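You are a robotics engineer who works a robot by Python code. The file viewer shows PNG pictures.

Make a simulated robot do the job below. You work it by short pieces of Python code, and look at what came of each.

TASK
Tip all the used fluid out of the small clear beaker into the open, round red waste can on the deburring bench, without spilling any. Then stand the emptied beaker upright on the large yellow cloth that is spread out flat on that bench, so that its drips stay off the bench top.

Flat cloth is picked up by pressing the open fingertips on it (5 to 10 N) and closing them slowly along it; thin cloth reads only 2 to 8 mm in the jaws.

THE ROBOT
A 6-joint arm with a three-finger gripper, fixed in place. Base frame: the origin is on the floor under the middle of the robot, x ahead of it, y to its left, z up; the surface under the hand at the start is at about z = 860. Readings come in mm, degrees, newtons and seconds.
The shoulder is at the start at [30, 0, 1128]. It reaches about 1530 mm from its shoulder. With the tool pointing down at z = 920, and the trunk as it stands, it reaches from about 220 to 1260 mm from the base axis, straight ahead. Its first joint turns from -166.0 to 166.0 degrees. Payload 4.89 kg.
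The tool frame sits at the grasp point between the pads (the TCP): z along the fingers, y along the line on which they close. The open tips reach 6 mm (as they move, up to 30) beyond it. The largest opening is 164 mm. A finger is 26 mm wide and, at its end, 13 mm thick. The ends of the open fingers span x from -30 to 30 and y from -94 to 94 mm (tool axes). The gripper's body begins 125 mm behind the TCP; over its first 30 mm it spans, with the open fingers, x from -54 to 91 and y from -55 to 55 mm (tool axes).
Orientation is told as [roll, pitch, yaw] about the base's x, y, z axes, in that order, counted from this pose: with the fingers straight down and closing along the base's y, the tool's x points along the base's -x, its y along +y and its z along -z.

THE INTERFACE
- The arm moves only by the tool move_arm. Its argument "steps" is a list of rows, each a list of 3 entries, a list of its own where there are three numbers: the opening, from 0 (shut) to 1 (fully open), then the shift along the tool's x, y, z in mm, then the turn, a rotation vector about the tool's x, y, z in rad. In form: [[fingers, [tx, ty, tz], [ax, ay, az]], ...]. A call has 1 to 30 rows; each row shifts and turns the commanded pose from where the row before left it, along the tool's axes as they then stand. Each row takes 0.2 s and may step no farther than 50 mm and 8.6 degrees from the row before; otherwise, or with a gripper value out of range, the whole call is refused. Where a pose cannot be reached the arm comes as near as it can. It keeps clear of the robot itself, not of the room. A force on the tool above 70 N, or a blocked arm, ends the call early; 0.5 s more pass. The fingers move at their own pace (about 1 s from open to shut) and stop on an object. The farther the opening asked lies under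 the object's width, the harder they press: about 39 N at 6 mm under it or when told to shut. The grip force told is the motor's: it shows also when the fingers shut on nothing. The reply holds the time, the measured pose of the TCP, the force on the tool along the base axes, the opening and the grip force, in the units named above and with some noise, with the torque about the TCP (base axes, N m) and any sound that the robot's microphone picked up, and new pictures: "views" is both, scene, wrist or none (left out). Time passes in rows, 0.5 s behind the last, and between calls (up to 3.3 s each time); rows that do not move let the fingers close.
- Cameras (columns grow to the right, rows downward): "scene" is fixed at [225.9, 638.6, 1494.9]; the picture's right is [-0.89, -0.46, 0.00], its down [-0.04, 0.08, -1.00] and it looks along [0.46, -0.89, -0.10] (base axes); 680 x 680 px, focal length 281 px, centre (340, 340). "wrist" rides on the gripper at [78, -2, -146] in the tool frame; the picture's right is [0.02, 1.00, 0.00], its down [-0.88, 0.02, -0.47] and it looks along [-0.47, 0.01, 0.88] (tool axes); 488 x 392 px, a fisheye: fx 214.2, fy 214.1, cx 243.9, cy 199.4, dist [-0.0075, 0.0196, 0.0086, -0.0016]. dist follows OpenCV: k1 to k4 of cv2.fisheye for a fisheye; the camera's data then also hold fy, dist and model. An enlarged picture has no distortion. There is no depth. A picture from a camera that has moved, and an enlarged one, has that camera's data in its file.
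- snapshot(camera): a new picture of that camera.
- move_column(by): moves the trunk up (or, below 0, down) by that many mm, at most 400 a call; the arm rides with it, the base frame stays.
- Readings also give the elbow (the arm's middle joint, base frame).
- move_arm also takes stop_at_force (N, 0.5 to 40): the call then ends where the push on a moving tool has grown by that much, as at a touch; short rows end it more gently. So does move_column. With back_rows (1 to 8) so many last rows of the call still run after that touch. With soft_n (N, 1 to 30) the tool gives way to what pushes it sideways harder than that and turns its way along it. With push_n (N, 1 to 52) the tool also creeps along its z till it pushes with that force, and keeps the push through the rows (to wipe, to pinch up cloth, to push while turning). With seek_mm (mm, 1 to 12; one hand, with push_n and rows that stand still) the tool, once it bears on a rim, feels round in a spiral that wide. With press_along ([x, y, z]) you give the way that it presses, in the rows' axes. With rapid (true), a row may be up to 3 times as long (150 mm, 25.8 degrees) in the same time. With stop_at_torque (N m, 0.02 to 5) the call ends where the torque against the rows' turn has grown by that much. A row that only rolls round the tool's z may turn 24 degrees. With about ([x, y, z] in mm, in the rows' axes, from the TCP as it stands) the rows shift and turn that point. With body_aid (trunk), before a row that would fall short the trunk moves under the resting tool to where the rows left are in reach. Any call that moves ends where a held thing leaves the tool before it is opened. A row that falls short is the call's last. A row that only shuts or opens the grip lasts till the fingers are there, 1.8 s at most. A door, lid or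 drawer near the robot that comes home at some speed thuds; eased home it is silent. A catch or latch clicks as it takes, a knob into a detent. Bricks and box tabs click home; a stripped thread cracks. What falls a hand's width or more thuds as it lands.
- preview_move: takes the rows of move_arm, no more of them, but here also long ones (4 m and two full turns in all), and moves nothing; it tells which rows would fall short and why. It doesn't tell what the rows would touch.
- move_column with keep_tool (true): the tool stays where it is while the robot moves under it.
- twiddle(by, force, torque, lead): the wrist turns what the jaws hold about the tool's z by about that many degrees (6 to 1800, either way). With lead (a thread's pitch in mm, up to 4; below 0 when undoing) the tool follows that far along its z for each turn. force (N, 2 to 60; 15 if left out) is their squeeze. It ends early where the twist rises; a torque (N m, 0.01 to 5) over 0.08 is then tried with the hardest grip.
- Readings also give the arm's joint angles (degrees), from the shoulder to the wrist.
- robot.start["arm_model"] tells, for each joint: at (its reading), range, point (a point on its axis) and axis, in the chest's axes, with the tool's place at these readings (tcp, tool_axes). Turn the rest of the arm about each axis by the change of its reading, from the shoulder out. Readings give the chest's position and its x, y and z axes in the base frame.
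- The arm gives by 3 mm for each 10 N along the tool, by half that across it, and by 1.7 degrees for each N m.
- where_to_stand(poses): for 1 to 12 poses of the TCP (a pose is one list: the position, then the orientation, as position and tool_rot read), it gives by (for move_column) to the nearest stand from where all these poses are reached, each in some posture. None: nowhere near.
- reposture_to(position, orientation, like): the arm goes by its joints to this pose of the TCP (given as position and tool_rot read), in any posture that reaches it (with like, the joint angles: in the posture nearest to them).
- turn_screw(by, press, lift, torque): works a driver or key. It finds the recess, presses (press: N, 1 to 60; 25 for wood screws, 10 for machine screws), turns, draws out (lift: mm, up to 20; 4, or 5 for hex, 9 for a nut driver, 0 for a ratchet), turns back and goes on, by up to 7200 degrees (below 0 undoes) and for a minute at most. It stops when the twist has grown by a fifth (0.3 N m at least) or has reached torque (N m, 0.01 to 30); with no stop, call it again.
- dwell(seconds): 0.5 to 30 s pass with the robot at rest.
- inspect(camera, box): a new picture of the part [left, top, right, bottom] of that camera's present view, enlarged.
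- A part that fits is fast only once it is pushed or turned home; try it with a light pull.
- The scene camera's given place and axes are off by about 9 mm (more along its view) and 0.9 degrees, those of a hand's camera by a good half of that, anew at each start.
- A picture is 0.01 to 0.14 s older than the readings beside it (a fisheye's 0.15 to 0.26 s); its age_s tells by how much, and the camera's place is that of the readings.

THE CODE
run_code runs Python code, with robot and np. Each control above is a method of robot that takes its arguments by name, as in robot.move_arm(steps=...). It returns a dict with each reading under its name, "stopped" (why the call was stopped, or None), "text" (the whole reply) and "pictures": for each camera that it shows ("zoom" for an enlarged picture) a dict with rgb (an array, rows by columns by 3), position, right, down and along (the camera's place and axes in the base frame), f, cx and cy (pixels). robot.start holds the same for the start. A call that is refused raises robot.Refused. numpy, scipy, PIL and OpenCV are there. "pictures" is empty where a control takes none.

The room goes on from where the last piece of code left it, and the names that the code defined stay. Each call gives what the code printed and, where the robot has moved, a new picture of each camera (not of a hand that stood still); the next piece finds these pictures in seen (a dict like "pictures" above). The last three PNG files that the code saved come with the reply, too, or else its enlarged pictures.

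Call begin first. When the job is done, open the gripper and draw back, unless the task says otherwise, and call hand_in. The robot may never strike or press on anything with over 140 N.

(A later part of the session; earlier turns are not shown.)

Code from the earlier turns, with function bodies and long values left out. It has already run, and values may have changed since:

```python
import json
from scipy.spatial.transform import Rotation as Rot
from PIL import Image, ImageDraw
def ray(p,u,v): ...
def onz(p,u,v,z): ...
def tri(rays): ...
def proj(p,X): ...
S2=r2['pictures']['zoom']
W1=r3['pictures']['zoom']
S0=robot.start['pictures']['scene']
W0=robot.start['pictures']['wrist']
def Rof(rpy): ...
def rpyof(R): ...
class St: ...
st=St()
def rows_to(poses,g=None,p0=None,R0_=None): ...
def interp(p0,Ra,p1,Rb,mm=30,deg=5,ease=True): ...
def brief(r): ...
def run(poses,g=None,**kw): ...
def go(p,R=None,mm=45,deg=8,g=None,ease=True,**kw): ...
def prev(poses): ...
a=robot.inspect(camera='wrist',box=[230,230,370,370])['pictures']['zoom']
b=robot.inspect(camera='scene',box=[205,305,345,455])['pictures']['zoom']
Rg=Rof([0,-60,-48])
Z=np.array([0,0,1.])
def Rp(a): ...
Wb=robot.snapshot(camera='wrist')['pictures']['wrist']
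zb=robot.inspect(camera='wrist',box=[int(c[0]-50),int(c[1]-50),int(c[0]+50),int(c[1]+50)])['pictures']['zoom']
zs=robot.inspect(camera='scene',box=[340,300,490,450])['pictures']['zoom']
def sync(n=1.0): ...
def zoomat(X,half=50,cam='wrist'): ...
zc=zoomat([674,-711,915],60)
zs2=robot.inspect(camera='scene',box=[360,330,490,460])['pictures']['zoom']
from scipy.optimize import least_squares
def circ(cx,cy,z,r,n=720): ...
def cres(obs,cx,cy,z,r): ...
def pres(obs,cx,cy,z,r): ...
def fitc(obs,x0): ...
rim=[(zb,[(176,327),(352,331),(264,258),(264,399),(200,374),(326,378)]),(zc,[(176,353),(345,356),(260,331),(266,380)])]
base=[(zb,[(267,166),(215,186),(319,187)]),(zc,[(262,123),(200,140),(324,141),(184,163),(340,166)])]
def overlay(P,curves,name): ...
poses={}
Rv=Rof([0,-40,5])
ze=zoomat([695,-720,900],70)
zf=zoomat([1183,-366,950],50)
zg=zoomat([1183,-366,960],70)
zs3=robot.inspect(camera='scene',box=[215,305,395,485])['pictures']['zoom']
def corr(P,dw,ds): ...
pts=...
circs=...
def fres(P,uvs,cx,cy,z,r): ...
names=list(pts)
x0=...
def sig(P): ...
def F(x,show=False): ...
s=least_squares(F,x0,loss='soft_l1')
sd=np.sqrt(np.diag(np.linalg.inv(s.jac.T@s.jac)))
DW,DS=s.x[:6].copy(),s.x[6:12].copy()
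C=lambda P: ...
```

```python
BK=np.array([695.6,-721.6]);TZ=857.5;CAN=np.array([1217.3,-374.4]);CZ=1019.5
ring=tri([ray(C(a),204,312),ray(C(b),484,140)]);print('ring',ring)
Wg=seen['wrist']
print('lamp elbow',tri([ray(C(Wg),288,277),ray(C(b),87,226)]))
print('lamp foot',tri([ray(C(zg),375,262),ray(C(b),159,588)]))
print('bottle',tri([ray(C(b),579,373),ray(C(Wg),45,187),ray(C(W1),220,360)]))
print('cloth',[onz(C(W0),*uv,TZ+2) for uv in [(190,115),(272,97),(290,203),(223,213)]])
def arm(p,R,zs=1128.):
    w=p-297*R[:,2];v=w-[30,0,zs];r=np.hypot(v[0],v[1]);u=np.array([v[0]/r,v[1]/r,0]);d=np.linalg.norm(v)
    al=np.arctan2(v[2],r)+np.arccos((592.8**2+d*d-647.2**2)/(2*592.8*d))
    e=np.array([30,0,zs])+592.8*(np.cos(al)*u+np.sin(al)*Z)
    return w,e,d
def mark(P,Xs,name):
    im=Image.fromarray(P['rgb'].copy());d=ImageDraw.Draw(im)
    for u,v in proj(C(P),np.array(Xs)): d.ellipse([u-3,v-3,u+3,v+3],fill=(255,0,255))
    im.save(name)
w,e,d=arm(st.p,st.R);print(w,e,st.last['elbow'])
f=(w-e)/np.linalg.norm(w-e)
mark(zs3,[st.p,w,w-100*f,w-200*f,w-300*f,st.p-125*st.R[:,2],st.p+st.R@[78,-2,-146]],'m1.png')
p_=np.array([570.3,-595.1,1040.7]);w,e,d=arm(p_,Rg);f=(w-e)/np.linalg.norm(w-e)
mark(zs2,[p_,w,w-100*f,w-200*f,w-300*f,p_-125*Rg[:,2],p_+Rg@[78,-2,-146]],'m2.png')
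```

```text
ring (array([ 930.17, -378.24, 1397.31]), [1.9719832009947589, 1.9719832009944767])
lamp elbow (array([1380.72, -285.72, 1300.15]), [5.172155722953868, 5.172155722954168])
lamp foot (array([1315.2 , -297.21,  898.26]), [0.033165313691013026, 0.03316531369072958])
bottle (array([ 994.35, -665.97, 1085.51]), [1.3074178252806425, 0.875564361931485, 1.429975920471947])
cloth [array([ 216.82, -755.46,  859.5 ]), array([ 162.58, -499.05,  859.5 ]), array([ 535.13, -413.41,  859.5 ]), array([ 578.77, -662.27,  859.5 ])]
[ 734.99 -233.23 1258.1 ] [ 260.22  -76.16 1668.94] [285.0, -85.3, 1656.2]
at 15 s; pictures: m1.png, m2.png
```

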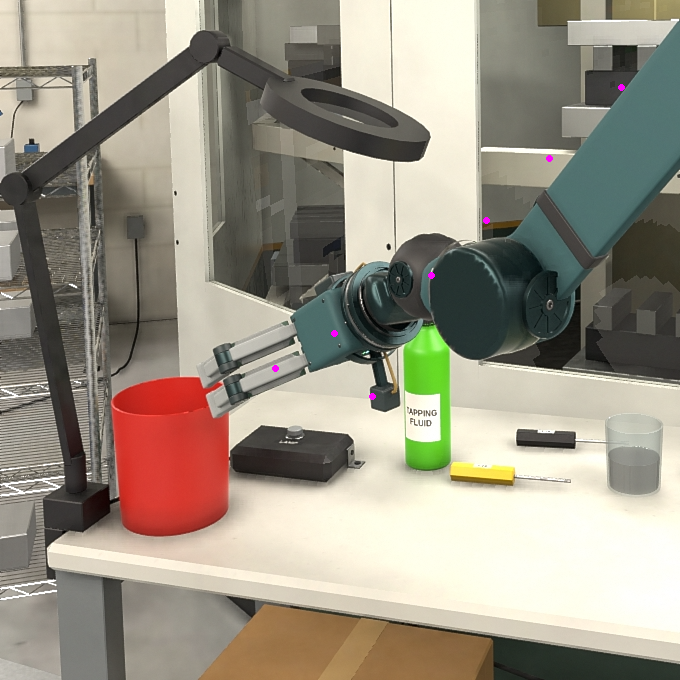

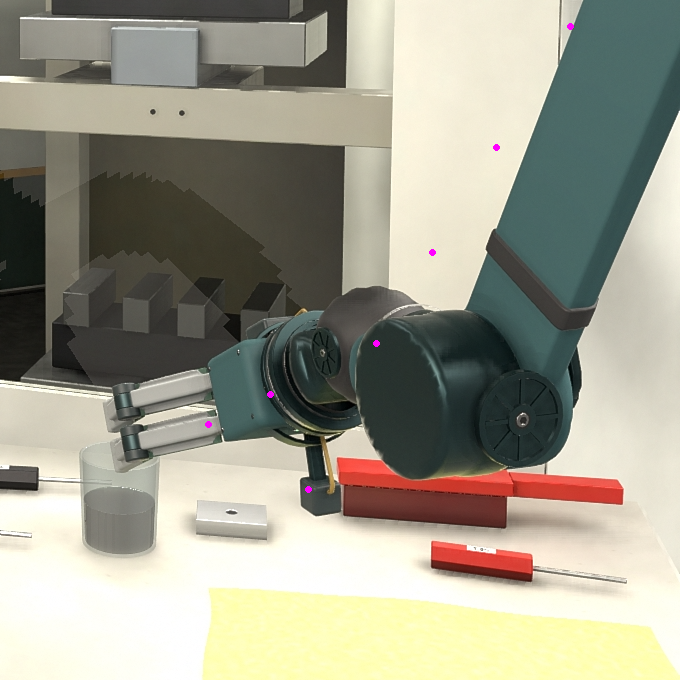

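```python
def Hd(h): return np.array([np.cos(np.radians(h)),np.sin(np.radians(h)),0])
def Rside(h,phi=15):
    z=Hd(h)*np.cos(np.radians(phi))-Z*np.sin(np.radians(phi));y=Hd(h-90);x=np.cross(y,z)
    return np.stack([x,y,z],1)
def ik(p,R,flip=True):
    w=p-297*R[:,2];v=w-[30,0,0];h=np.degrees(np.arctan2(v[1],v[0]));u=Hd(h);l=Hd(h+90)
    zt=R[:,2];j6=np.degrees(np.arccos(zt@u));j5=np.degrees(np.arctan2(zt@l,-zt[2]))
    if flip: j6=-j6;j5=(j5+360)%360-180
    ax6=Rot.from_rotvec(u*np.radians(j5)).apply(l)
    j7=np.degrees(np.arctan2(np.cross(ax6,R[:,1])@zt,ax6@R[:,1]))
    r=np.hypot(v[0],v[1])-100;zz=w[2]-1128;d=np.hypot(r,zz)
    al=np.arctan2(zz,r)+np.arccos((592.8**2+d*d-547.2**2)/(2*592.8*d))
    er,ez=592.8*np.cos(al),592.8*np.sin(al)
    j4=90-np.degrees(np.arctan2(zz-ez,r-er))
    return np.array([-h,90-np.degrees(al),0,j4,j5,j6,j7]),w,d
print(ik(st.p,st.R,False),st.last['joint angles'])
print('block',[onz(C(zb),*uv,873.5) for uv in [(108,205),(53,267)]])
Rk=Rside(-75);print(Rk,rpyof(Rk))
Pk=np.array([640,-560,1200.])
for p_,R_ in [(Pk,Rk),(np.r_[BK,902],Rk),(np.r_[CAN,1080]-50*Hd(45),Rside(-45)),(np.array([373,-583,904]),Rside(-100))]: print(ik(p_,R_))
ps=[(np.array([800,-350,1130.]),Rof([0,-60,-25])),(Pk,Rof([0,-65,-55]))]
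r=prev(ps)
if 'every row' in r['text']:
    for q in ps: go(*q)
```

```text
(array([ 18.31,  26.86,   0.  , 136.78,   5.18,  30.34,  -5.93]), array([ 734.99, -233.23, 1258.1 ]), np.float64(655.6064189541768)) [18.3, 26.9, 0.0, 136.6, 5.1, 30.5, -5.9]
block [array([ 631.93, -772.38,  873.5 ]), array([ 643.69, -820.37,  873.5 ])]
[[ 0.07 -0.97  0.25]
 [-0.25 -0.26 -0.93]
 [ 0.97  0.   -0.26]] [  0.  75. 105.]
(array([ 27.84,  15.47,   0.  , 140.54, 110.07, -48.95,  76.51]), array([ 565.75, -282.9 , 1276.87]), np.float64(527.3037472371155))
(array([ 36.93,  51.5 ,   0.  , 161.25, 113.49, -40.5 ,  71.71]), array([ 621.35, -444.5 ,  978.87]), np.float64(656.9286853516102))
(array([ 12.3 ,  49.88,   0.  , 130.19, 116.38, -35.63,  68.04]), array([ 979.09, -206.9 , 1156.87]), np.float64(871.8582787003014))
(array([ 37.41,  47.79,   0.  , 184.67, 106.8 , -63.59,  82.35]), array([ 422.82, -300.48,  980.87]), np.float64(421.10191054828476))
every row is in reach
t 17.3 p [801.6, -349.9, 1128.3] rot [0.3, -60.0, -25.2] F [0.5, 0.1, -0.5] M [-0.04, 0.03, -0.05] w 163.5 ff 0.0 J [24.3, 14.1, 0.0, 140.9, -0.5, 30.0, 0.8] stopped None
   ["joints allow a turn about the tool's z of: [170.0, -170.0]"]
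t 19.7 p [640.0, -560.1, 1201.2] rot [0.2, -65.1, -54.9] F [0.7, 0.2, 0.4] M [-0.06, -0.01, -0.01] w 163.5 ff 0.0 J [36.9, 7.9, 0.0, 135.2, -33.3, 30.3, 37.3] stopped None
   ["joints allow a turn about the tool's z of: [130.0, -210.0]"]
at 20 s; pictures: scene, wrist
```

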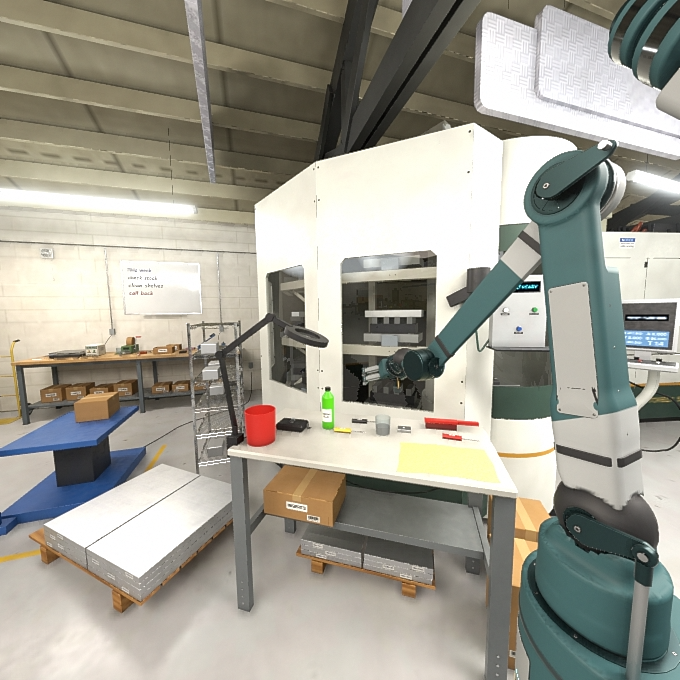

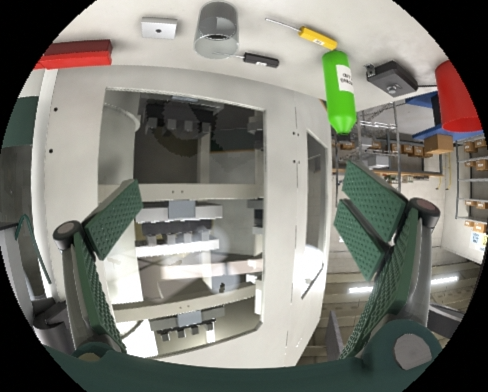

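```python
ZS=1128.
def ik(p,R,flip=True,zs=None):
    zs=ZS if zs is None else zs
    w=p-297*R[:,2];v=w-[30,0,0];h=np.degrees(np.arctan2(v[1],v[0]));u=Hd(h);l=Hd(h+90)
    zt=R[:,2];j6=np.degrees(np.arccos(zt@u));j5=np.degrees(np.arctan2(zt@l,-zt[2]))
    if flip: j6=-j6;j5=(j5+360)%360-180
    ax6=Rot.from_rotvec(u*np.radians(j5)).apply(l)
    j7=np.degrees(np.arctan2(np.cross(ax6,R[:,1])@zt,ax6@R[:,1]))
    r=np.hypot(v[0],v[1])-100;zz=w[2]-zs;d=np.hypot(r,zz)
    al=np.arctan2(zz,r)+np.arccos((592.8**2+d*d-547.2**2)/(2*592.8*d))
    er,ez=592.8*np.cos(al),592.8*np.sin(al)
    j4=90-np.degrees(np.arctan2(zz-ez,r-er))
    return np.array([-h,90-np.degrees(al),0,j4,j5,j6,j7])
def fk(J):
    u=Hd(-J[0]);l=Hd(90-J[0]);j=np.radians(J)
    e=np.array([30,0,ZS])+592.8*(np.sin(j[1])*u+np.cos(j[1])*Z);w=e+547.2*(np.sin(j[3])*u+np.cos(j[3])*Z)+100*u
    zt=Rot.from_rotvec(u*j[4]).apply(np.cos(j[5])*u-np.sin(j[5])*Z)
    return w+297*zt,w,e
r=robot.move_column(by=-150,keep_tool=True);brief(r);print(r['chest position'],r['trunk travel left (down, up)']);ZS=r['chest position'][2]
sync(.6)
Pa=np.array([530,-690,1130.]);Ra=Rof([0,-72,-60]);Pb=np.array([480,-690,1130.]);Rb=Rside(-75)
Ja=ik(Pa,Ra,False);Jb=ik(Pb,Rb);print(Ja,Jb)
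for t in np.linspace(0,1,7): print(*fk(Ja+(Jb-Ja)*t)[:2])
prev([(Pa,Ra)])
```

```text
t 22.4 p [641.6, -559.9, 1202.3] rot [0.1, -65.2, -54.9] F [-0.4, 0.6, 0.4] M [-0.01, -0.02, 0.0] w 164.0 ff 0.1 J [36.7, -2.0, 0.0, 116.7, -33.8, 30.4, 37.8] stopped None
[0.7, 1.3, 980.4] [-25.0, 365.0]
t 22.9 p [641.7, -559.9, 1201.8] rot [0.1, -65.2, -54.9] F [-0.2, 0.1, 0.3] M [0.01, 0.0, -0.02] w 163.3 ff 0.1 J [36.7, -2.0, 0.0, 116.7, -33.8, 30.4, 37.9] stopped None
   ['mean force: [-0.01, 0.04, -0.08]']
[ 51.15   4.9    0.   129.66 -25.34  19.99  26.75] [ 47.7    4.83   0.   131.73 120.29 -30.87  63.37]
[ 530. -690. 1130.] [ 388.77 -445.38 1221.78]
[ 575.77 -665.53 1159.98] [ 391.8  -440.03 1219.26]
[ 590.16 -657.85 1202.29] [ 394.75 -434.65 1216.76]
[ 574.19 -667.31 1233.29] [ 397.63 -429.25 1214.27]
[ 539.05 -685.53 1234.16] [ 400.42 -423.82 1211.79]
[ 501.92 -698.21 1197.46] [ 403.12 -418.37 1209.32]
[ 480. -690. 1130.] [ 405.75 -412.9  1206.87]
every row is in reach
at 23 s; pictures: scene, wrist
```

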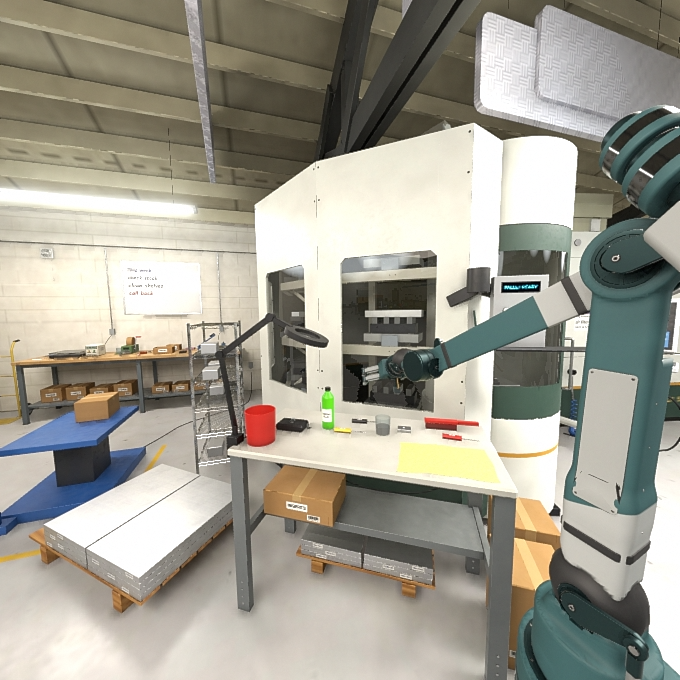

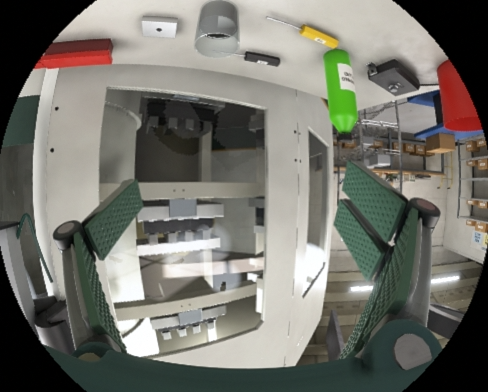

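```python
go(Pa,Ra)
r=robot.reposture_to(position=Pb.tolist(),orientation=rpyof(Rb).tolist(),like=Jb.tolist());brief(r)
st.p=Pb.copy();st.R=Rb.copy()
r=robot.dwell(seconds=.6);brief(r)
```

```text
t 24.8 p [529.9, -690.6, 1130.8] rot [0.8, -71.8, -60.7] F [0.3, 0.0, -0.2] M [-0.03, 0.02, 0.0] w 163.8 ff 0.1 J [51.3, 4.8, 0.0, 129.4, -24.3, 20.0, 25.9] stopped None
   ["joints allow a turn about the tool's z of: [140.0, -200.0]"]
t 29.9 p [480.4, -690.8, 1129.7] rot [0.4, 75.0, 105.4] F [0.1, 0.0, 0.3] M [0.04, 0.04, -0.01] w 163.6 ff 0.1 J [47.7, 4.9, 0.0, 131.8, 120.2, -30.9, 63.4] stopped None
t 30.5 p [480.4, -690.7, 1129.7] rot [0.7, 75.1, 105.7] F [-0.1, -0.6, -0.1] M [0.0, 0.01, 0.01] w 163.6 ff 0.0 J [47.7, 4.8, 0.0, 131.7, 120.3, -30.9, 63.2] stopped None
   ['mean force: [-0.08, -0.11, 0.23]']
at 31 s; pictures: scene, wrist
```

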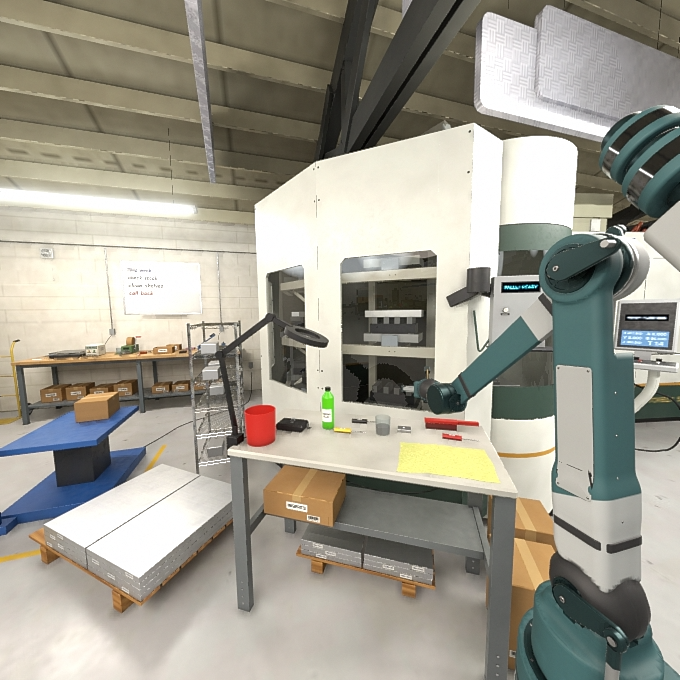

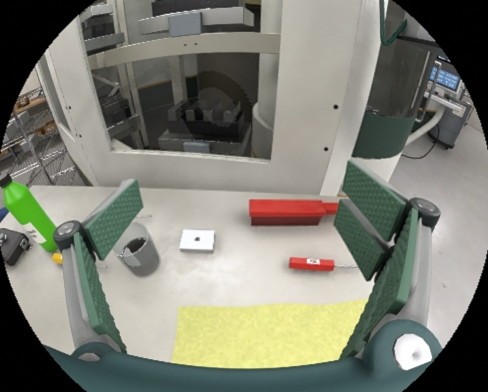

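```python
H=Hd(-75);Rk=Rside(-75);G=np.r_[BK,902.]
def Rpour(h,a): return Rot.from_rotvec(-Hd(h)*np.radians(a)).as_matrix()@Rside(h)
PP=np.r_[CAN,1085]-55*Hd(50)
prev([(G-130*H+60*Z,Rk),(G-130*H,Rk),(G,Rk),(G+80*Z,Rk),(np.array([720,-560,1100.]),Rk),(np.array([1000,-420,1110.]),Rside(-50)),(PP,Rside(-40)),(PP,Rpour(-40,60)),(PP,Rpour(-40,135)),(PP,Rside(-40)),(np.array([720,-500,1100.]),Rk),(np.array([373,-583,960.]),Rside(-100)),(np.array([373,-583,904.]),Rside(-100)),(np.array([373,-583,960.])-100*Hd(-100),Rside(-100))])
for q in [(np.array([373,-583,904.]),Rside(-100)),(np.array([373,-583,904.]),Rside(-110)),(PP,Rpour(-40,0)),(PP,Rpour(-40,135))]: print(ik(*q))
go(G-120*H+70*Z,Rk,g=0.68)
r=robot.dwell(seconds=.6);brief(r)
zh=zoomat(np.r_[BK,905],70)
zs4=robot.inspect(camera='scene',box=[340,360,460,480])['pictures']['zoom']
overlay(C(zh),[circ(*BK,948,40,90),circ(*BK,TZ,37,90)],'o1.png')
Image.fromarray(zs4['rgb']).save('o2.png')
```

```text
every row is in reach
[ 37.41  26.29   0.   166.04 106.8  -63.59  82.35]
[ 35.39  28.07   0.   162.76 105.53 -75.14  85.92]
[ 13.98  40.44   0.   119.53 121.42 -29.77  62.06]
[ 11.14  49.66   0.   127.55  73.72 -40.74 -31.53]
t 32.7 p [664.8, -604.5, 972.4] rot [1.1, 75.1, 105.9] F [0.7, -0.5, -0.9] M [-0.01, -0.01, -0.04] w 111.6 ff 0.1 J [30.3, 26.1, 0.0, 148.0, 110.7, -46.8, 75.2] stopped None
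   ["joints allow a turn about the tool's z of: [90.0, -240.0]"]
t 33.3 p [664.5, -604.8, 972.7] rot [0.9, 75.0, 106.0] F [0.1, -0.5, -0.1] M [-0.01, 0.0, 0.04] w 111.6 ff 0.0 J [30.4, 25.9, 0.0, 147.9, 111.0, -46.6, 75.0] stopped None
   ['mean force: [0.02, 0.09, 0.08]']
at 33 s; pictures: scene, wrist, o1.png, o2.png
```

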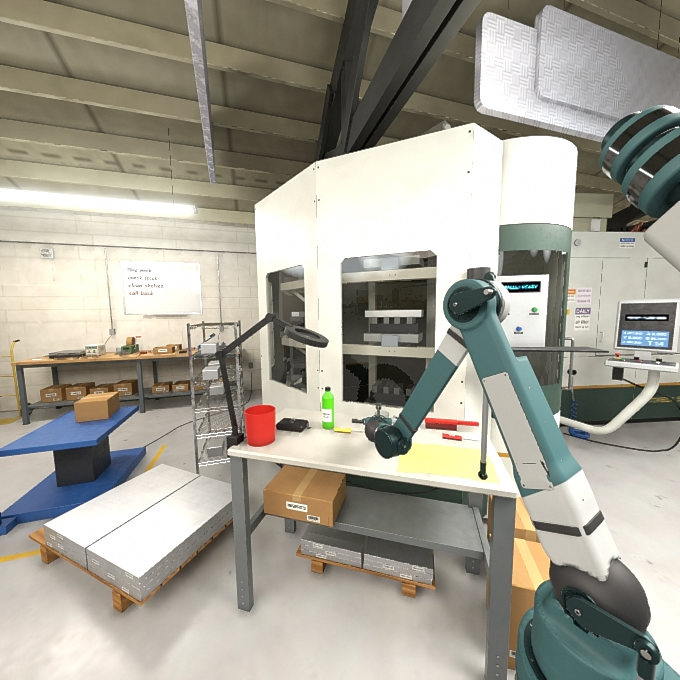

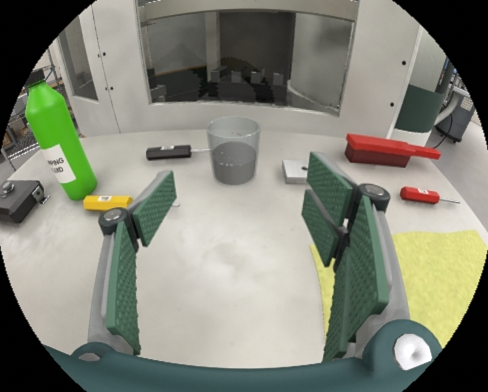

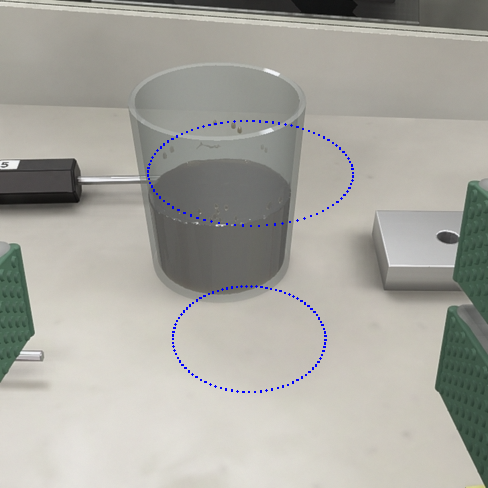

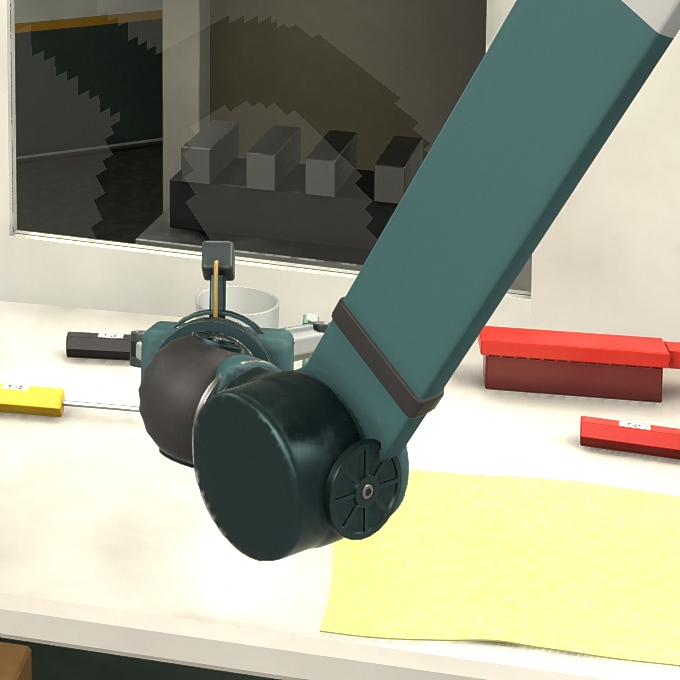

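```python
import os,glob
PT=dict(zip(names,s.x[23:].reshape(-1,3)))
print('hole pred',proj(C(zh),PT['hole']),'seen 448,236; ytip pred',proj(C(zh),PT['ytip']),'seen 42,356')
rimh=[(129,101),(306,104),(218,63),(218,141),(160,128),(276,130)]
baseh=[(223,300),(180,289),(266,289)]
f1=least_squares(lambda x:np.r_[fres(C(zh),np.array(rimh,float),x[0],x[1],x[2]+90.4,40),fres(C(zh),np.array(baseh,float),x[0],x[1],x[2],37.1)],[700,-760,857.5]);print(f1.x,f1.fun)
print(sorted(os.listdir('.')))
```

```text
hole pred [[457.78 239.49]] seen 448,236; ytip pred [[ 57.41 356.71]] seen 42,356
[ 726.11 -778.54  857.84] [-2.   -0.6  -0.16 -2.01  1.6  -0.78 -0.42  1.68  0.43]
['.link', '.mark', '.new', '.shown', 'm1.png', 'm2.png', 'now.json', 'o1.png', 'o2.png', 'pics', 'printed.txt']
at 33 s; pictures: none, as the robot has not moved
```

```python
fs=sorted(glob.glob('pics/*'));print(fs)
sc=[f for f in fs if 'scene' in f]
W_=Image.new('RGB',(5*270,((len(sc)+4)//5)*240))
for i,f in enumerate(sc):
    im=Image.open(f).convert('RGB').crop((360,400,405,440)).resize((270,240),Image.BICUBIC);ImageDraw.Draw(im).text((3,3),f,fill=(255,0,0));W_.paste(im,((i%5)*270,(i//5)*240))
W_.save('hist.png')
```

```text
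['pics/000_scene.json', 'pics/000_scene.png', 'pics/000_wrist.json', 'pics/000_wrist.png', 'pics/001_scene.json', 'pics/001_scene.png', 'pics/001_wrist.json', 'pics/001_wrist.png', 'pics/002_zoom.json', 'pics/002_zoom.png', 'pics/003_zoom.json', 'pics/003_zoom.png', 'pics/004_zoom.json', 'pics/004_zoom.png', 'pics/007_scene.json', 'pics/007_scene.png', 'pics/007_wrist.json', 'pics/007_wrist.png', 'pics/008_zoom.json', 'pics/008_zoom.png', 'pics/009_zoom.json', 'pics/009_zoom.png', 'pics/011_scene.json', 'pics/011_scene.png', 'pics/011_wrist.json', 'pics/011_wrist.png', 'pics/013_wrist.json', 'pics/013_wrist.png', 'pics/014_zoom.json', 'pics/014_zoom.png', 'pics/015_zoom.json', 'pics/015_zoom.png', 'pics/016_scene.json', 'pics/016_scene.png', 'pics/016_wrist.json', 'pics/016_wrist.png', 'pics/020_wrist.json', 'pics/020_wrist.png', 'pics/021_zoom.json', 'pics/021_zoom.png', 'pics/022_zoom.json', 'pics/022_zoom.png', 'pics/023_scene.json', 'pics/023_scene.png', 'pics/023_wrist.json', 'pics/023_wrist.png', 'pics/024_wrist.json', 'pics/024_wrist.png', 'pics/025_zoom.json', 'pics/025_zoom.png', 'pics/029_wrist.json', 'pics/029_wrist.png', 'pics/030_zoom.json', 'pics/030_zoom.png', 'pics/031_wrist.json', 'pics/031_wrist.png', 'pics/032_zoom.json', 'pics/032_zoom.png', 'pics/033_scene.json', 'pics/033_scene.png', 'pics/033_wrist.json', 'pics/033_wrist.png', 'pics/037_wrist.json', 'pics/037_wrist.png', 'pics/038_zoom.json', 'pics/038_zoom.png', 'pics/039_zoom.json', 'pics/039_zoom.png', 'pics/040_scene.json', 'pics/040_scene.png', 'pics/040_wrist.json', 'pics/040_wrist.png', 'pics/044_scene.json', 'pics/044_scene.png', 'pics/044_wrist.json', 'pics/044_wrist.png', 'pics/048_scene.json', 'pics/048_scene.png', 'pics/048_wrist.json', 'pics/048_wrist.png', 'pics/052_scene.json', 'pics/052_scene.png',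 'pics/052_wrist.json', 'pics/052_wrist.png', 'pics/056_wrist.json', 'pics/056_wrist.png', 'pics/057_zoom.json', 'pics/057_zoom.png', 'pics/058_zoom.json', 'pics/058_zoom.png', 'pics/059_scene.json', 'pics/059_scene.png', 'pics/059_wrist.json', 'pics/059_wrist.png']
Traceback (most recent call last):
  File "code19", line 6, in <module>
    im=Image.open(f).convert('RGB').crop((360,400,405,440)).resize((270,240),Image.BICUBIC);ImageDraw.Draw(im).text((3,3),f,fill=(255,0,0));W_.paste(im,((i%5)*270,(i//5)*240))
       ~~~~~~~~~~^^^
PIL.UnidentifiedImageError: cannot identify image file 'pics/000_scene.json'
at 33 s; pictures: none, as the robot has not moved
```

```python
sc=[f for f in fs if 'scene.png' in f]
W_=Image.new('RGB',(4*270,((len(sc)+3)//4)*240))
for i,f in enumerate(sc):
    im=Image.open(f).convert('RGB').crop((360,400,405,440)).resize((270,240),Image.BICUBIC);ImageDraw.Draw(im).text((3,3),f,fill=(255,0,0));W_.paste(im,((i%4)*270,(i//4)*240))
W_.save('hist.png')
def loadp(n):
    P=json.load(open(f'pics/{n}.json'));P={k:(np.array(v) if isinstance(v,list) else v) for k,v in P.items()};P['rgb']=np.array(Image.open(f'pics/{n}.png').convert('RGB'));return P
W_=Image.new('RGB',(4*300,300))
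for i,n in enumerate(['044_wrist','048_wrist','052_wrist','059_wrist']):
    P=loadp(n);Q=C(P);c=proj(Q,np.r_[BK,905])[0].astype(int)
    im=Image.fromarray(P['rgb']).crop((c[0]-50,c[1]-50,c[0]+50,c[1]+50)).resize((300,300),Image.BICUBIC);d=ImageDraw.Draw(im)
    for X in [circ(*BK,948,40,40),circ(*BK,TZ,37,40)]:
        for u,v in (proj(Q,X)-c+50)*3: d.ellipse([u-1,v-1,u+1,v+1],fill=(0,0,255))
    W_.paste(im,(i*300,0))
W_.save('hist2.png')
```

```text
at 33 s; pictures: hist.png, hist2.png
```

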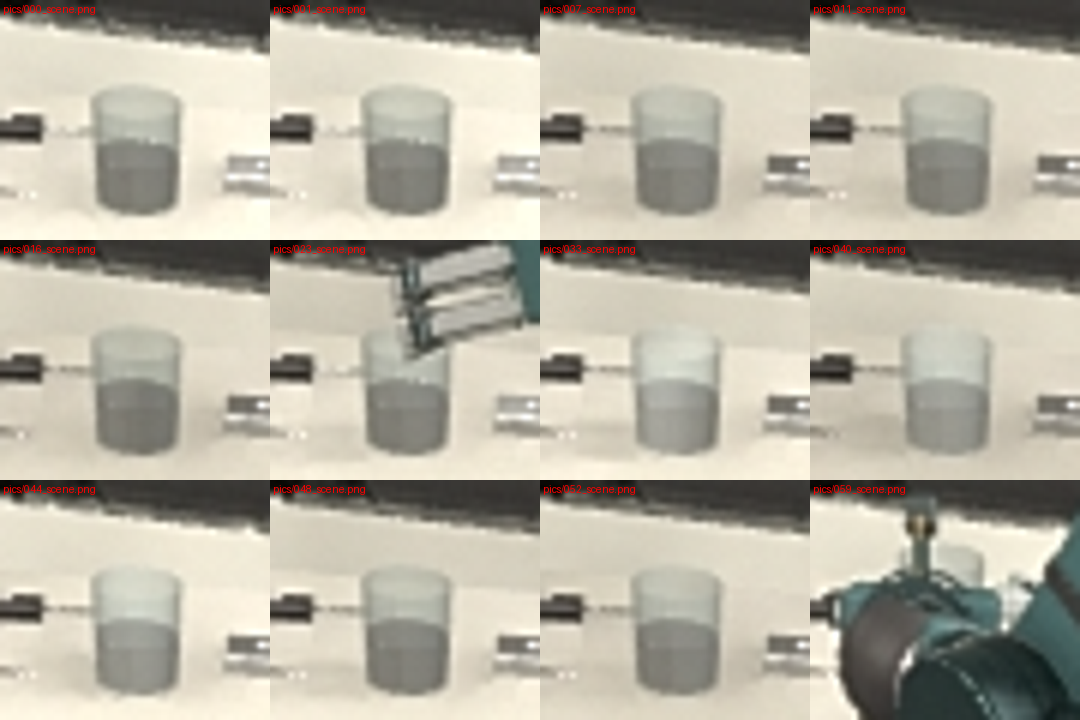

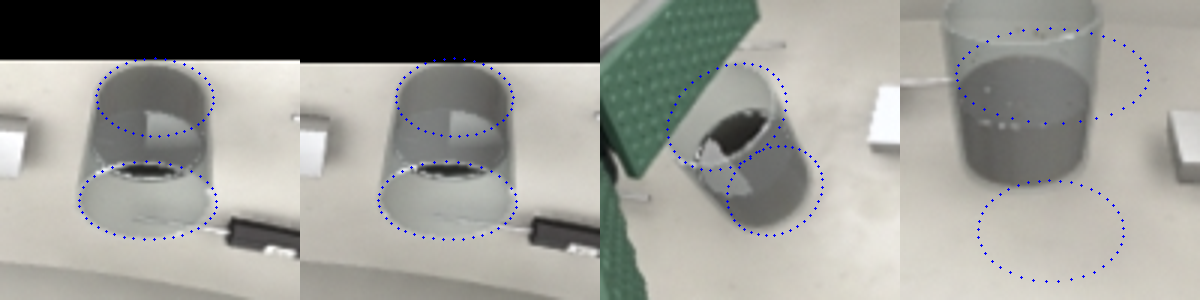

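```python
r=robot.dwell(seconds=2);brief(r);print(r['text'])
zi=zoomat([726,-779,900],45)
zj=zoomat([700,-720,860],110)
```

```text
t 35.9 p [664.5, -604.8, 972.7] rot [0.9, 75.0, 105.9] F [-0.2, 0.6, -0.5] M [0.02, 0.04, 0.0] w 111.6 ff 0.3 J [30.4, 25.9, 0.0, 148.0, 111.0, -46.6, 75.0] stopped None
   ['mean force: [-0.04, 0.11, -0.19]']
t: 35.9
position: [664.5, -604.8, 972.7]
tool_rot: [0.9, 75.0, 105.9]
contact_force: [-0.2, 0.6, -0.5]
mean force: [-0.04, 0.11, -0.19]
moment: [0.02, 0.04, 0.0]
gripper_width: 111.6
finger_force: 0.3
joint angles: [30.4, 25.9, 0.0, 148.0, 111.0, -46.6, 75.0]
elbow: [249.8, -133.4, 1513.8]
trunk travel left (down, up): [-25.0, 365.0]
chest position: [0.7, 1.3, 980.4]
chest axes: [[1.0, 0.0, 0.0], [0.0, 1.0, 0.0], [0.0, 0.0, 1.0]]
at 36 s; pictures: scene, wrist, 062_zoom.png, 064_zoom.png
```

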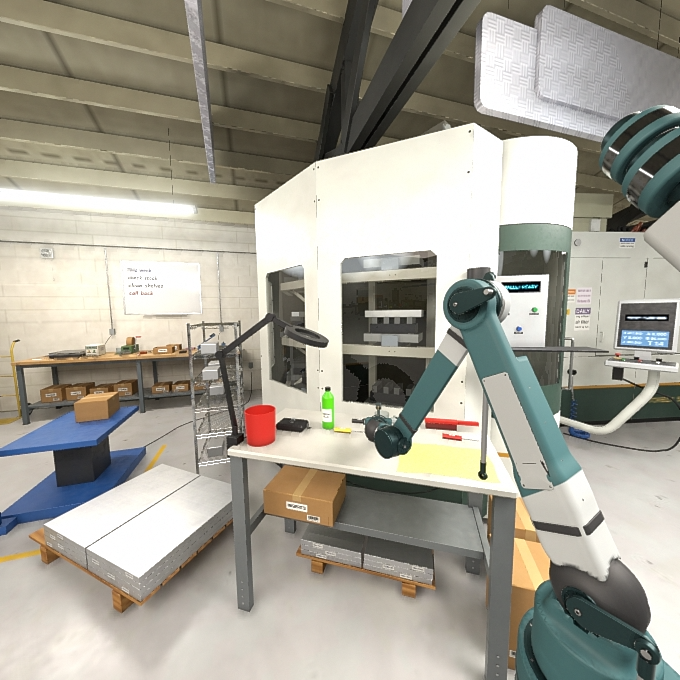

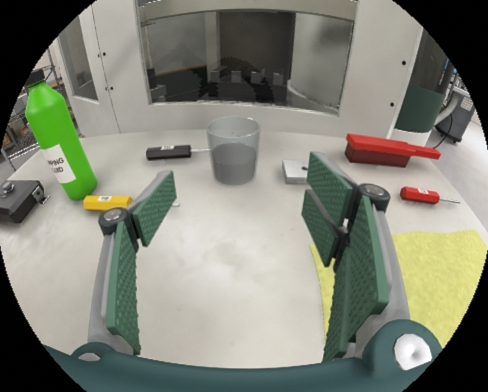

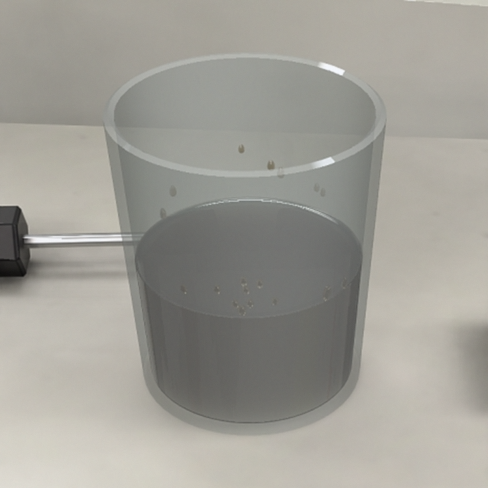

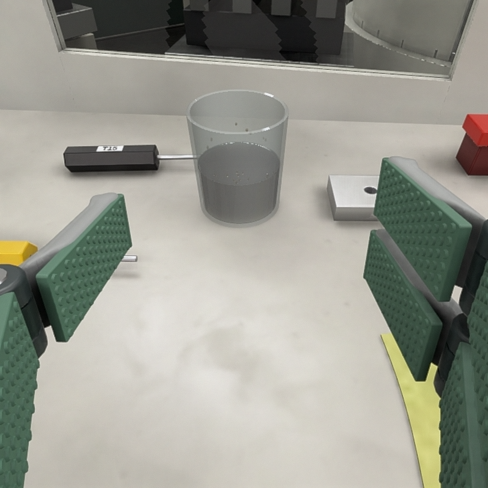

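```python
pts['hole'].append((zh,448,236));pts['ytip'].append((zh,42,356));pts['ytip'].append((zj,137,259));pts['hole'].append((zj,371,190));pts['clothA'].append((zj,381,335))
P52=loadp('052_wrist');pts['hole'].append((P52,197.5,239));pts['clothA'].append((P52,179,307))
new={'rim':[(zh,rimh),(zi,[(104,117),(386,116),(245,53),(245,177),(150,160),(340,160)]),(zs4,[(196,303),(279,305),(238,287)])],'base':[(zh,baseh),(zi,[(248,436),(180,423),(320,421)])]}
def F2(x):
    y=x[:-2];res=[F(y)]
    for P,uvs in new['rim']: res.append(fres(corr(P,y[:6],y[6:12]),np.array(uvs,float),x[-2],x[-1],y[14],y[15])/sig(P))
    for P,uvs in new['base']: res.append(fres(corr(P,y[:6],y[6:12]),np.array(uvs,float),x[-2],x[-1],y[16],y[17])/sig(P))
    return np.concatenate(res)
s2=least_squares(F2,np.r_[s.x,726,-779],loss='soft_l1')
print('dw',s2.x[:6],'ds',s2.x[6:12],'beaker',s2.x[12:18],'new',s2.x[-2:],'can',s2.x[18:23],np.abs(s2.fun).max(),s2.fun.std())
DW,DS=s2.x[:6].copy(),s2.x[6:12].copy();BK=s2.x[-2:].copy();PT=dict(zip(names,s2.x[23:-2].reshape(-1,3)));print(PT)
G=np.r_[BK,903.]
go(G-100*H+35*Z,Rk,mm=15,g=0.66,stop_at_force=8)
r=robot.dwell(seconds=.6);brief(r)
zk=zoomat(np.r_[BK,905],80)
overlay(C(zk),[circ(*BK,s2.x[14],s2.x[15],90),circ(*BK,s2.x[16],s2.x[17],90)],'o1.png')
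```

```text
dw [ 4.02 -0.66  7.77 -0.46 -0.46  0.83] ds [-3.48 -1.66 -4.23 -0.13 -0.6   0.51] beaker [ 697.68 -719.51  948.99   39.97  858.63   36.95] new [ 722.3  -775.11] can [1218.26 -371.77 1020.54   75.46   69.1 ] 2.588977119345223 0.6641289035524157
{'hole': array([ 605.84, -803.65,  875.49]), 'ytip': array([ 773.2 , -671.41,  869.79]), 'btip': array([ 747.14, -835.91,  869.87]), 'clothA': array([ 587.89, -658.68,  859.56]), 'clothB': array([ 531.13, -408.55,  859.77]), 'knob': array([1172.57, -572.67,  909.88]), 'blk1': array([ 645.69, -819.61,  873.76])}
t 39.9 p [694.8, -678.5, 937.9] rot [0.9, 75.0, 105.9] F [-0.2, 0.4, -0.9] M [-0.04, 0.03, -0.02] w 108.8 ff 0.0 J [34.3, 33.0, 0.0, 147.7, 112.4, -43.1, 73.0] stopped None
   ["joints allow a turn about the tool's z of: [100.0, -240.0]"]
t 40.5 p [694.7, -678.5, 937.9] rot [0.9, 75.0, 105.9] F [0.1, 0.0, -0.1] M [0.0, 0.03, -0.06] w 108.8 ff 0.1 J [34.3, 33.0, 0.0, 147.7, 112.4, -43.0, 72.9] stopped None
   ['mean force: [0.17, -0.31, -0.1]']
at 40 s; pictures: scene, wrist, o1.png
```

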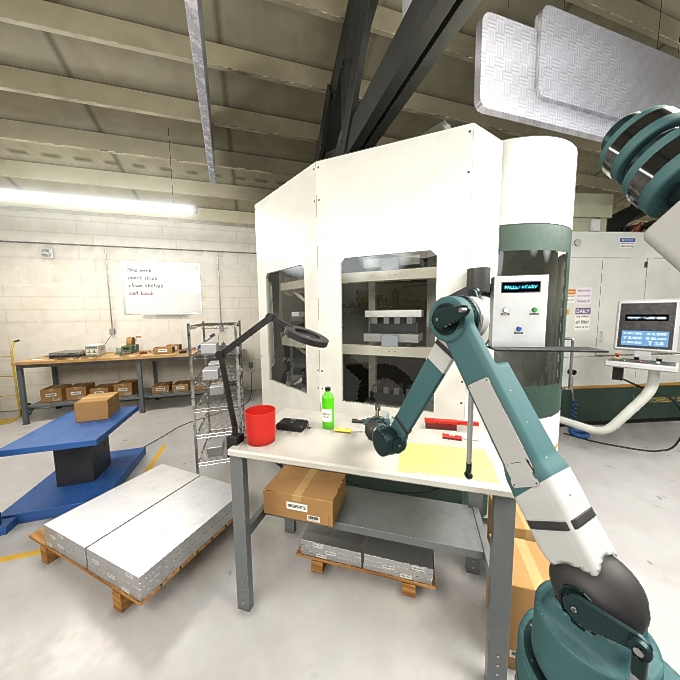

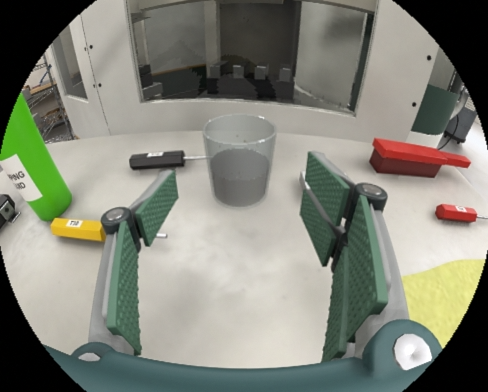

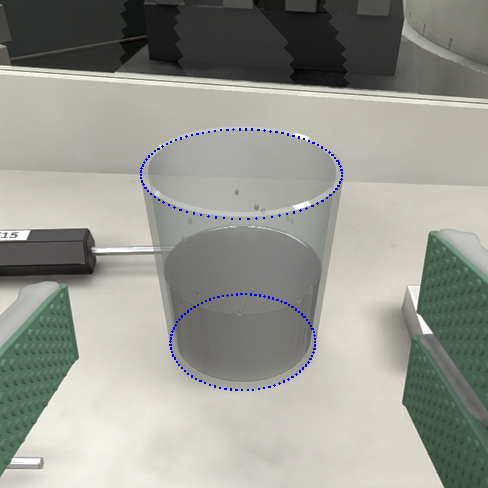

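```python
def tool_ray(P,u,v,r):
    o,d=ray(C(P),u,v);R=Rof(r['tool_rot']);return R.T@(o-np.array(r['position'])),R.T@d
for uv,y in [((66,283),-54.4),((78,357),-54.4),((429,232),54.4),((418,322),54.4),((414,337),54.4),((403,404),54.4)]:
    o,d=tool_ray(zk,*uv,r);print(uv,o+d*(y-o[1])/d[1])
st.p=np.array(r['position'],float);st.R=Rof(r['tool_rot'])
G=np.r_[BK,904.]
go(G-75*H+6*Z,Rk,mm=10,stop_at_force=6)
r=robot.dwell(seconds=.5);brief(r)
zl=zoomat(np.r_[BK,905],100)
zs5=robot.inspect(camera='scene',box=[340,370,440,470])['pictures']['zoom']
```

```text
(66, 283) [ 14.95 -54.4   22.83]
(78, 357) [-10.64 -54.4   22.4 ]
(429, 232) [31.37 54.4  22.01]
(418, 322) [ 3.9  54.4  18.98]
(414, 337) [-2.07 54.4  20.54]
(403, 404) [-27.78  54.4   20.95]
t 42.6 p [704.0, -701.7, 911.0] rot [-0.8, 74.8, 104.1] F [0.2, 0.4, 0.3] M [0.04, 0.04, -0.05] w 108.8 ff 0.0 J [35.4, 36.5, 0.0, 148.9, 112.9, -41.9, 72.8] stopped None
   ["joints allow a turn about the tool's z of: [100.0, -240.0]"]
t 43.1 p [704.0, -701.6, 911.1] rot [-0.8, 74.8, 104.1] F [-0.3, 0.3, 0.3] M [0.03, -0.03, 0.01] w 108.8 ff 0.0 J [35.4, 36.5, 0.0, 148.9, 113.0, -41.9, 72.7] stopped None
   ['mean force: [0.11, 0.18, 0.26]']
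at 43 s; pictures: scene, wrist, 074_zoom.png, 075_zoom.png
```

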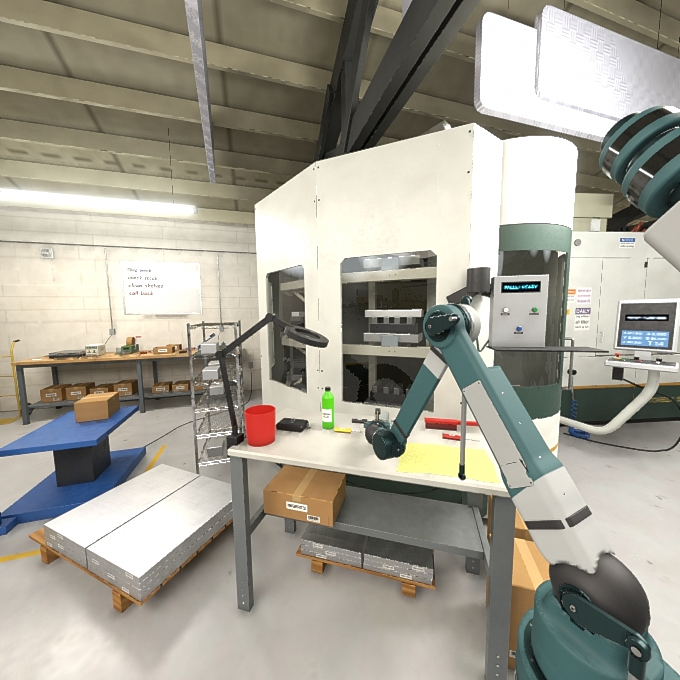

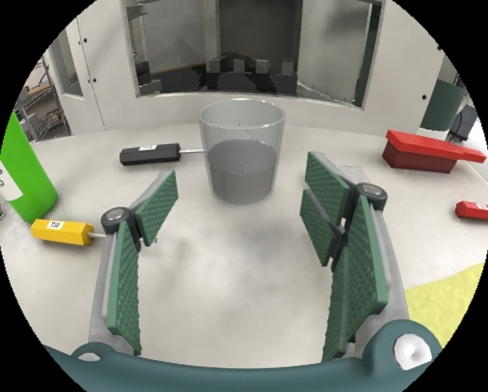

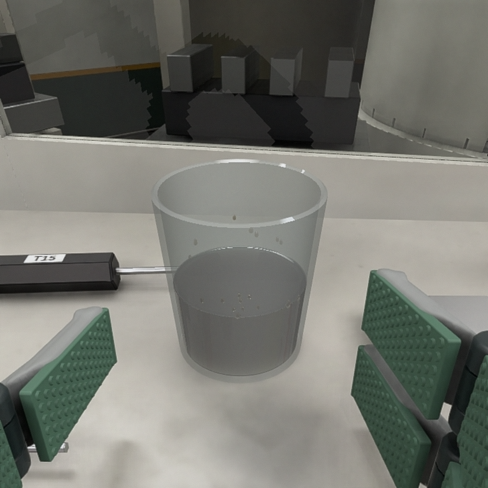

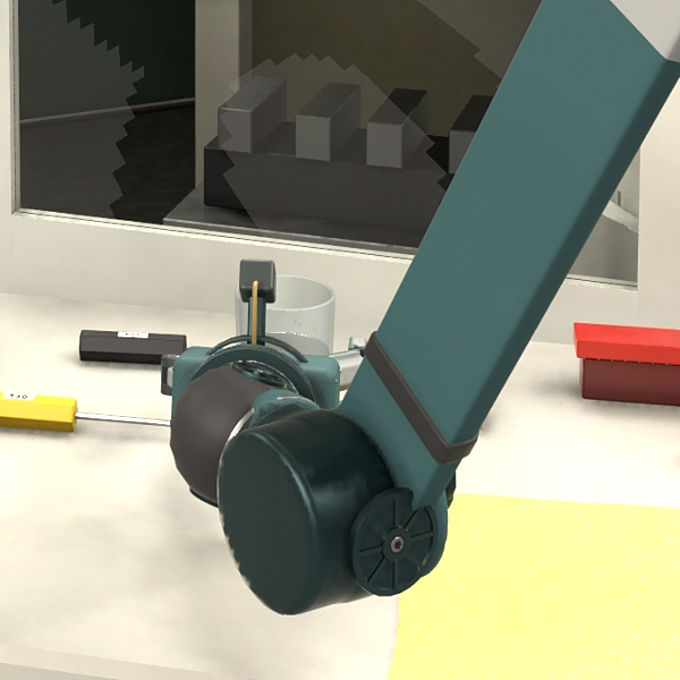

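```python
off=np.array(r['position'])-st.p;print(off)
go(G+2*H-off,Rk,mm=8,stop_at_force=4)
r=robot.dwell(seconds=.5);brief(r)
zm=zoomat(np.r_[BK,915],110)
overlay(C(zm),[circ(*BK,s2.x[14],s2.x[15],90),circ(*BK,s2.x[16],s2.x[17],90)],'o1.png')
```

```text
[1.12 1.06 1.1 ]
t 47.3 p [722.3, -778.2, 903.0] rot [-0.8, 74.8, 104.1] F [-1.4, 0.3, 0.3] M [0.02, -0.05, 0.0] w 108.8 ff 0.0 J [39.0, 40.6, 0.0, 145.3, 114.8, -38.6, 70.4] stopped None
   ["joints allow a turn about the tool's z of: [100.0, -240.0]"]
t 47.8 p [722.4, -778.3, 902.8] rot [-0.8, 74.8, 104.1] F [0.5, 0.1, -0.3] M [0.0, -0.03, -0.03] w 108.8 ff 0.1 J [39.0, 40.6, 0.0, 145.4, 114.7, -38.6, 70.4] stopped None
   ['mean force: [-0.12, -0.21, 0.21]']
at 48 s; pictures: scene, wrist, o1.png
```

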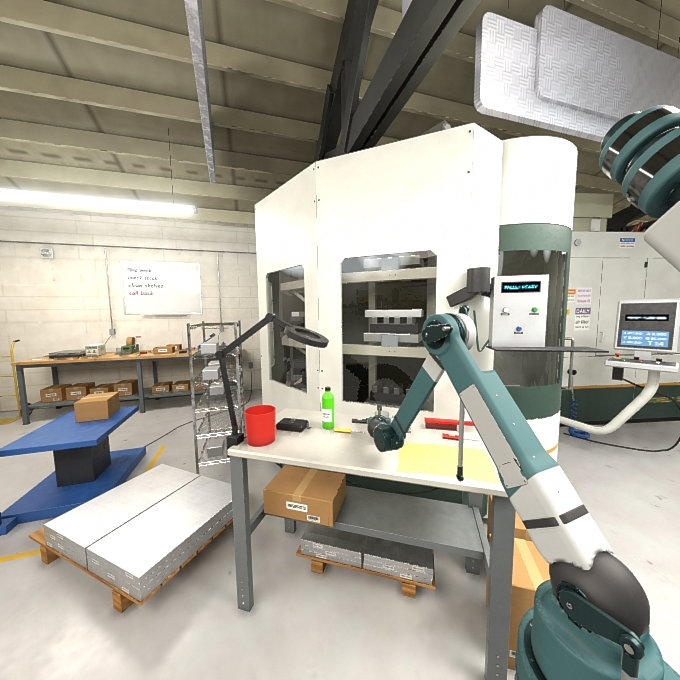

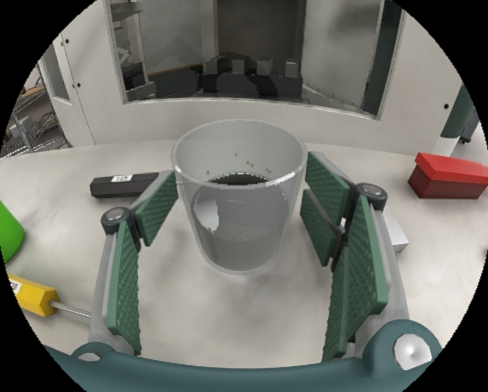

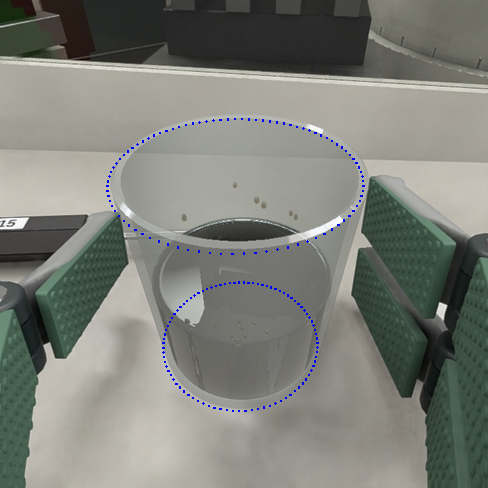

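```python
def grip(ws,hold=3):
    rows=[[w/164.,[0,0,0],[0,0,0]] for w in ws]+[[ws[-1]/164.,[0,0,0],[0,0,0]]]*hold
    r=robot.move_arm(steps=rows);st.g=ws[-1]/164.;st.last=r;brief(r);return r
r=grip([100,92,86])
r=grip([82,78,74])
```

```text
t 49.6 p [722.4, -778.2, 902.9] rot [-0.8, 74.8, 104.1] F [0.1, 0.0, 0.1] M [-0.03, 0.01, 0.02] w 85.7 ff 0.1 J [39.0, 40.6, 0.0, 145.4, 114.7, -38.6, 70.4] stopped None
   ['mean force: [0.13, -0.02, 0.19]', "joints allow a turn about the tool's z of: [100.0, -240.0]"]
t 51.2 p [722.4, -778.2, 902.9] rot [-1.1, 75.0, 103.9] F [0.2, 0.8, 0.5] M [-0.04, -0.05, 0.03] w 75.7 ff 6.4 J [39.0, 40.6, 0.0, 145.4, 114.7, -38.5, 70.5] stopped None
   ['mean force: [0.1, -0.02, 0.22]', "joints allow a turn about the tool's z of: [100.0, -240.0]"]
at 51 s; pictures: scene, wrist
```

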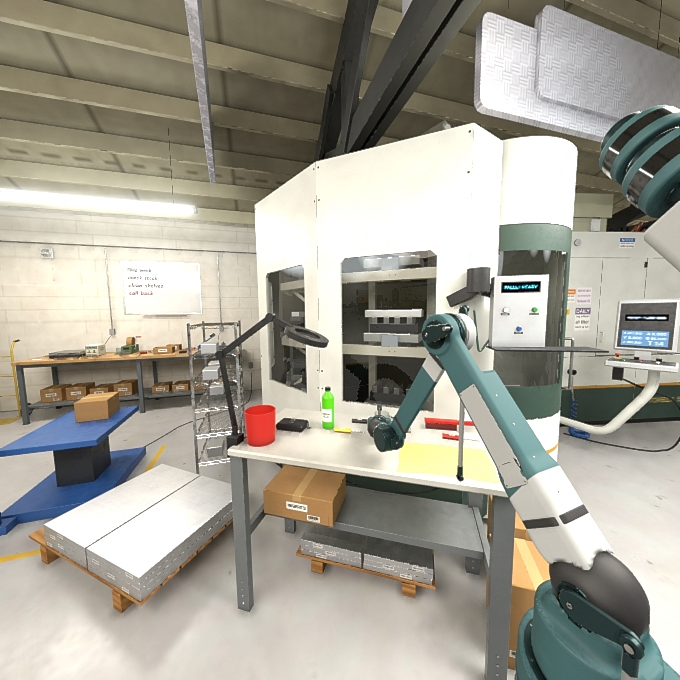

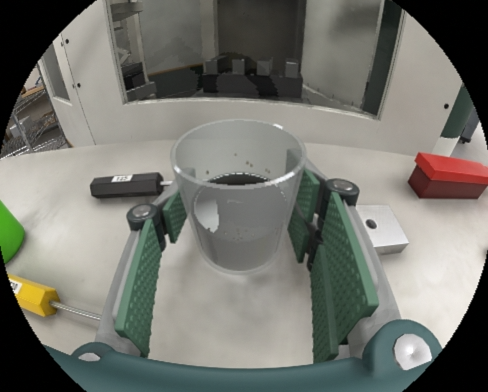

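```python
r=grip([70.5],4)
Pg=np.array(r['position']);Rgr=Rof(r['tool_rot']);Wgr=robot.snapshot(camera='wrist')['pictures']['wrist']
if r['finger_force']>12:
    go(st.p+25*Z,mm=5)
    r=robot.dwell(seconds=1.5);brief(r)
```

```text
t 52.8 p [722.4, -778.2, 902.9] rot [-1.1, 75.0, 103.8] F [-1.3, -0.6, 0.1] M [0.0, 0.02, 0.0] w 75.7 ff 29.3 J [39.0, 40.6, 0.0, 145.4, 114.7, -38.5, 70.5] stopped None
   ['mean force: [0.14, 0.11, -0.04]', "joints allow a turn about the tool's z of: [100.0, -240.0]"]
t 54.7 p [723.0, -777.8, 926.5] rot [-1.2, 75.0, 103.8] F [0.4, -1.0, -2.0] M [0.0, -0.03, 0.03] w 75.7 ff 29.4 J [39.0, 38.5, 0.0, 143.4, 114.8, -38.5, 70.4] stopped None
   ["joints allow a turn about the tool's z of: [100.0, -240.0]"]
t 56.2 p [723.2, -778.0, 926.3] rot [-1.1, 75.0, 103.9] F [0.1, -0.1, -1.8] M [-0.03, 0.01, 0.0] w 75.7 ff 29.1 J [39.0, 38.6, 0.0, 143.4, 114.7, -38.5, 70.5] stopped None
   ['mean force: [0.07, -0.1, -2.06]']
at 56 s; pictures: scene, wrist
```

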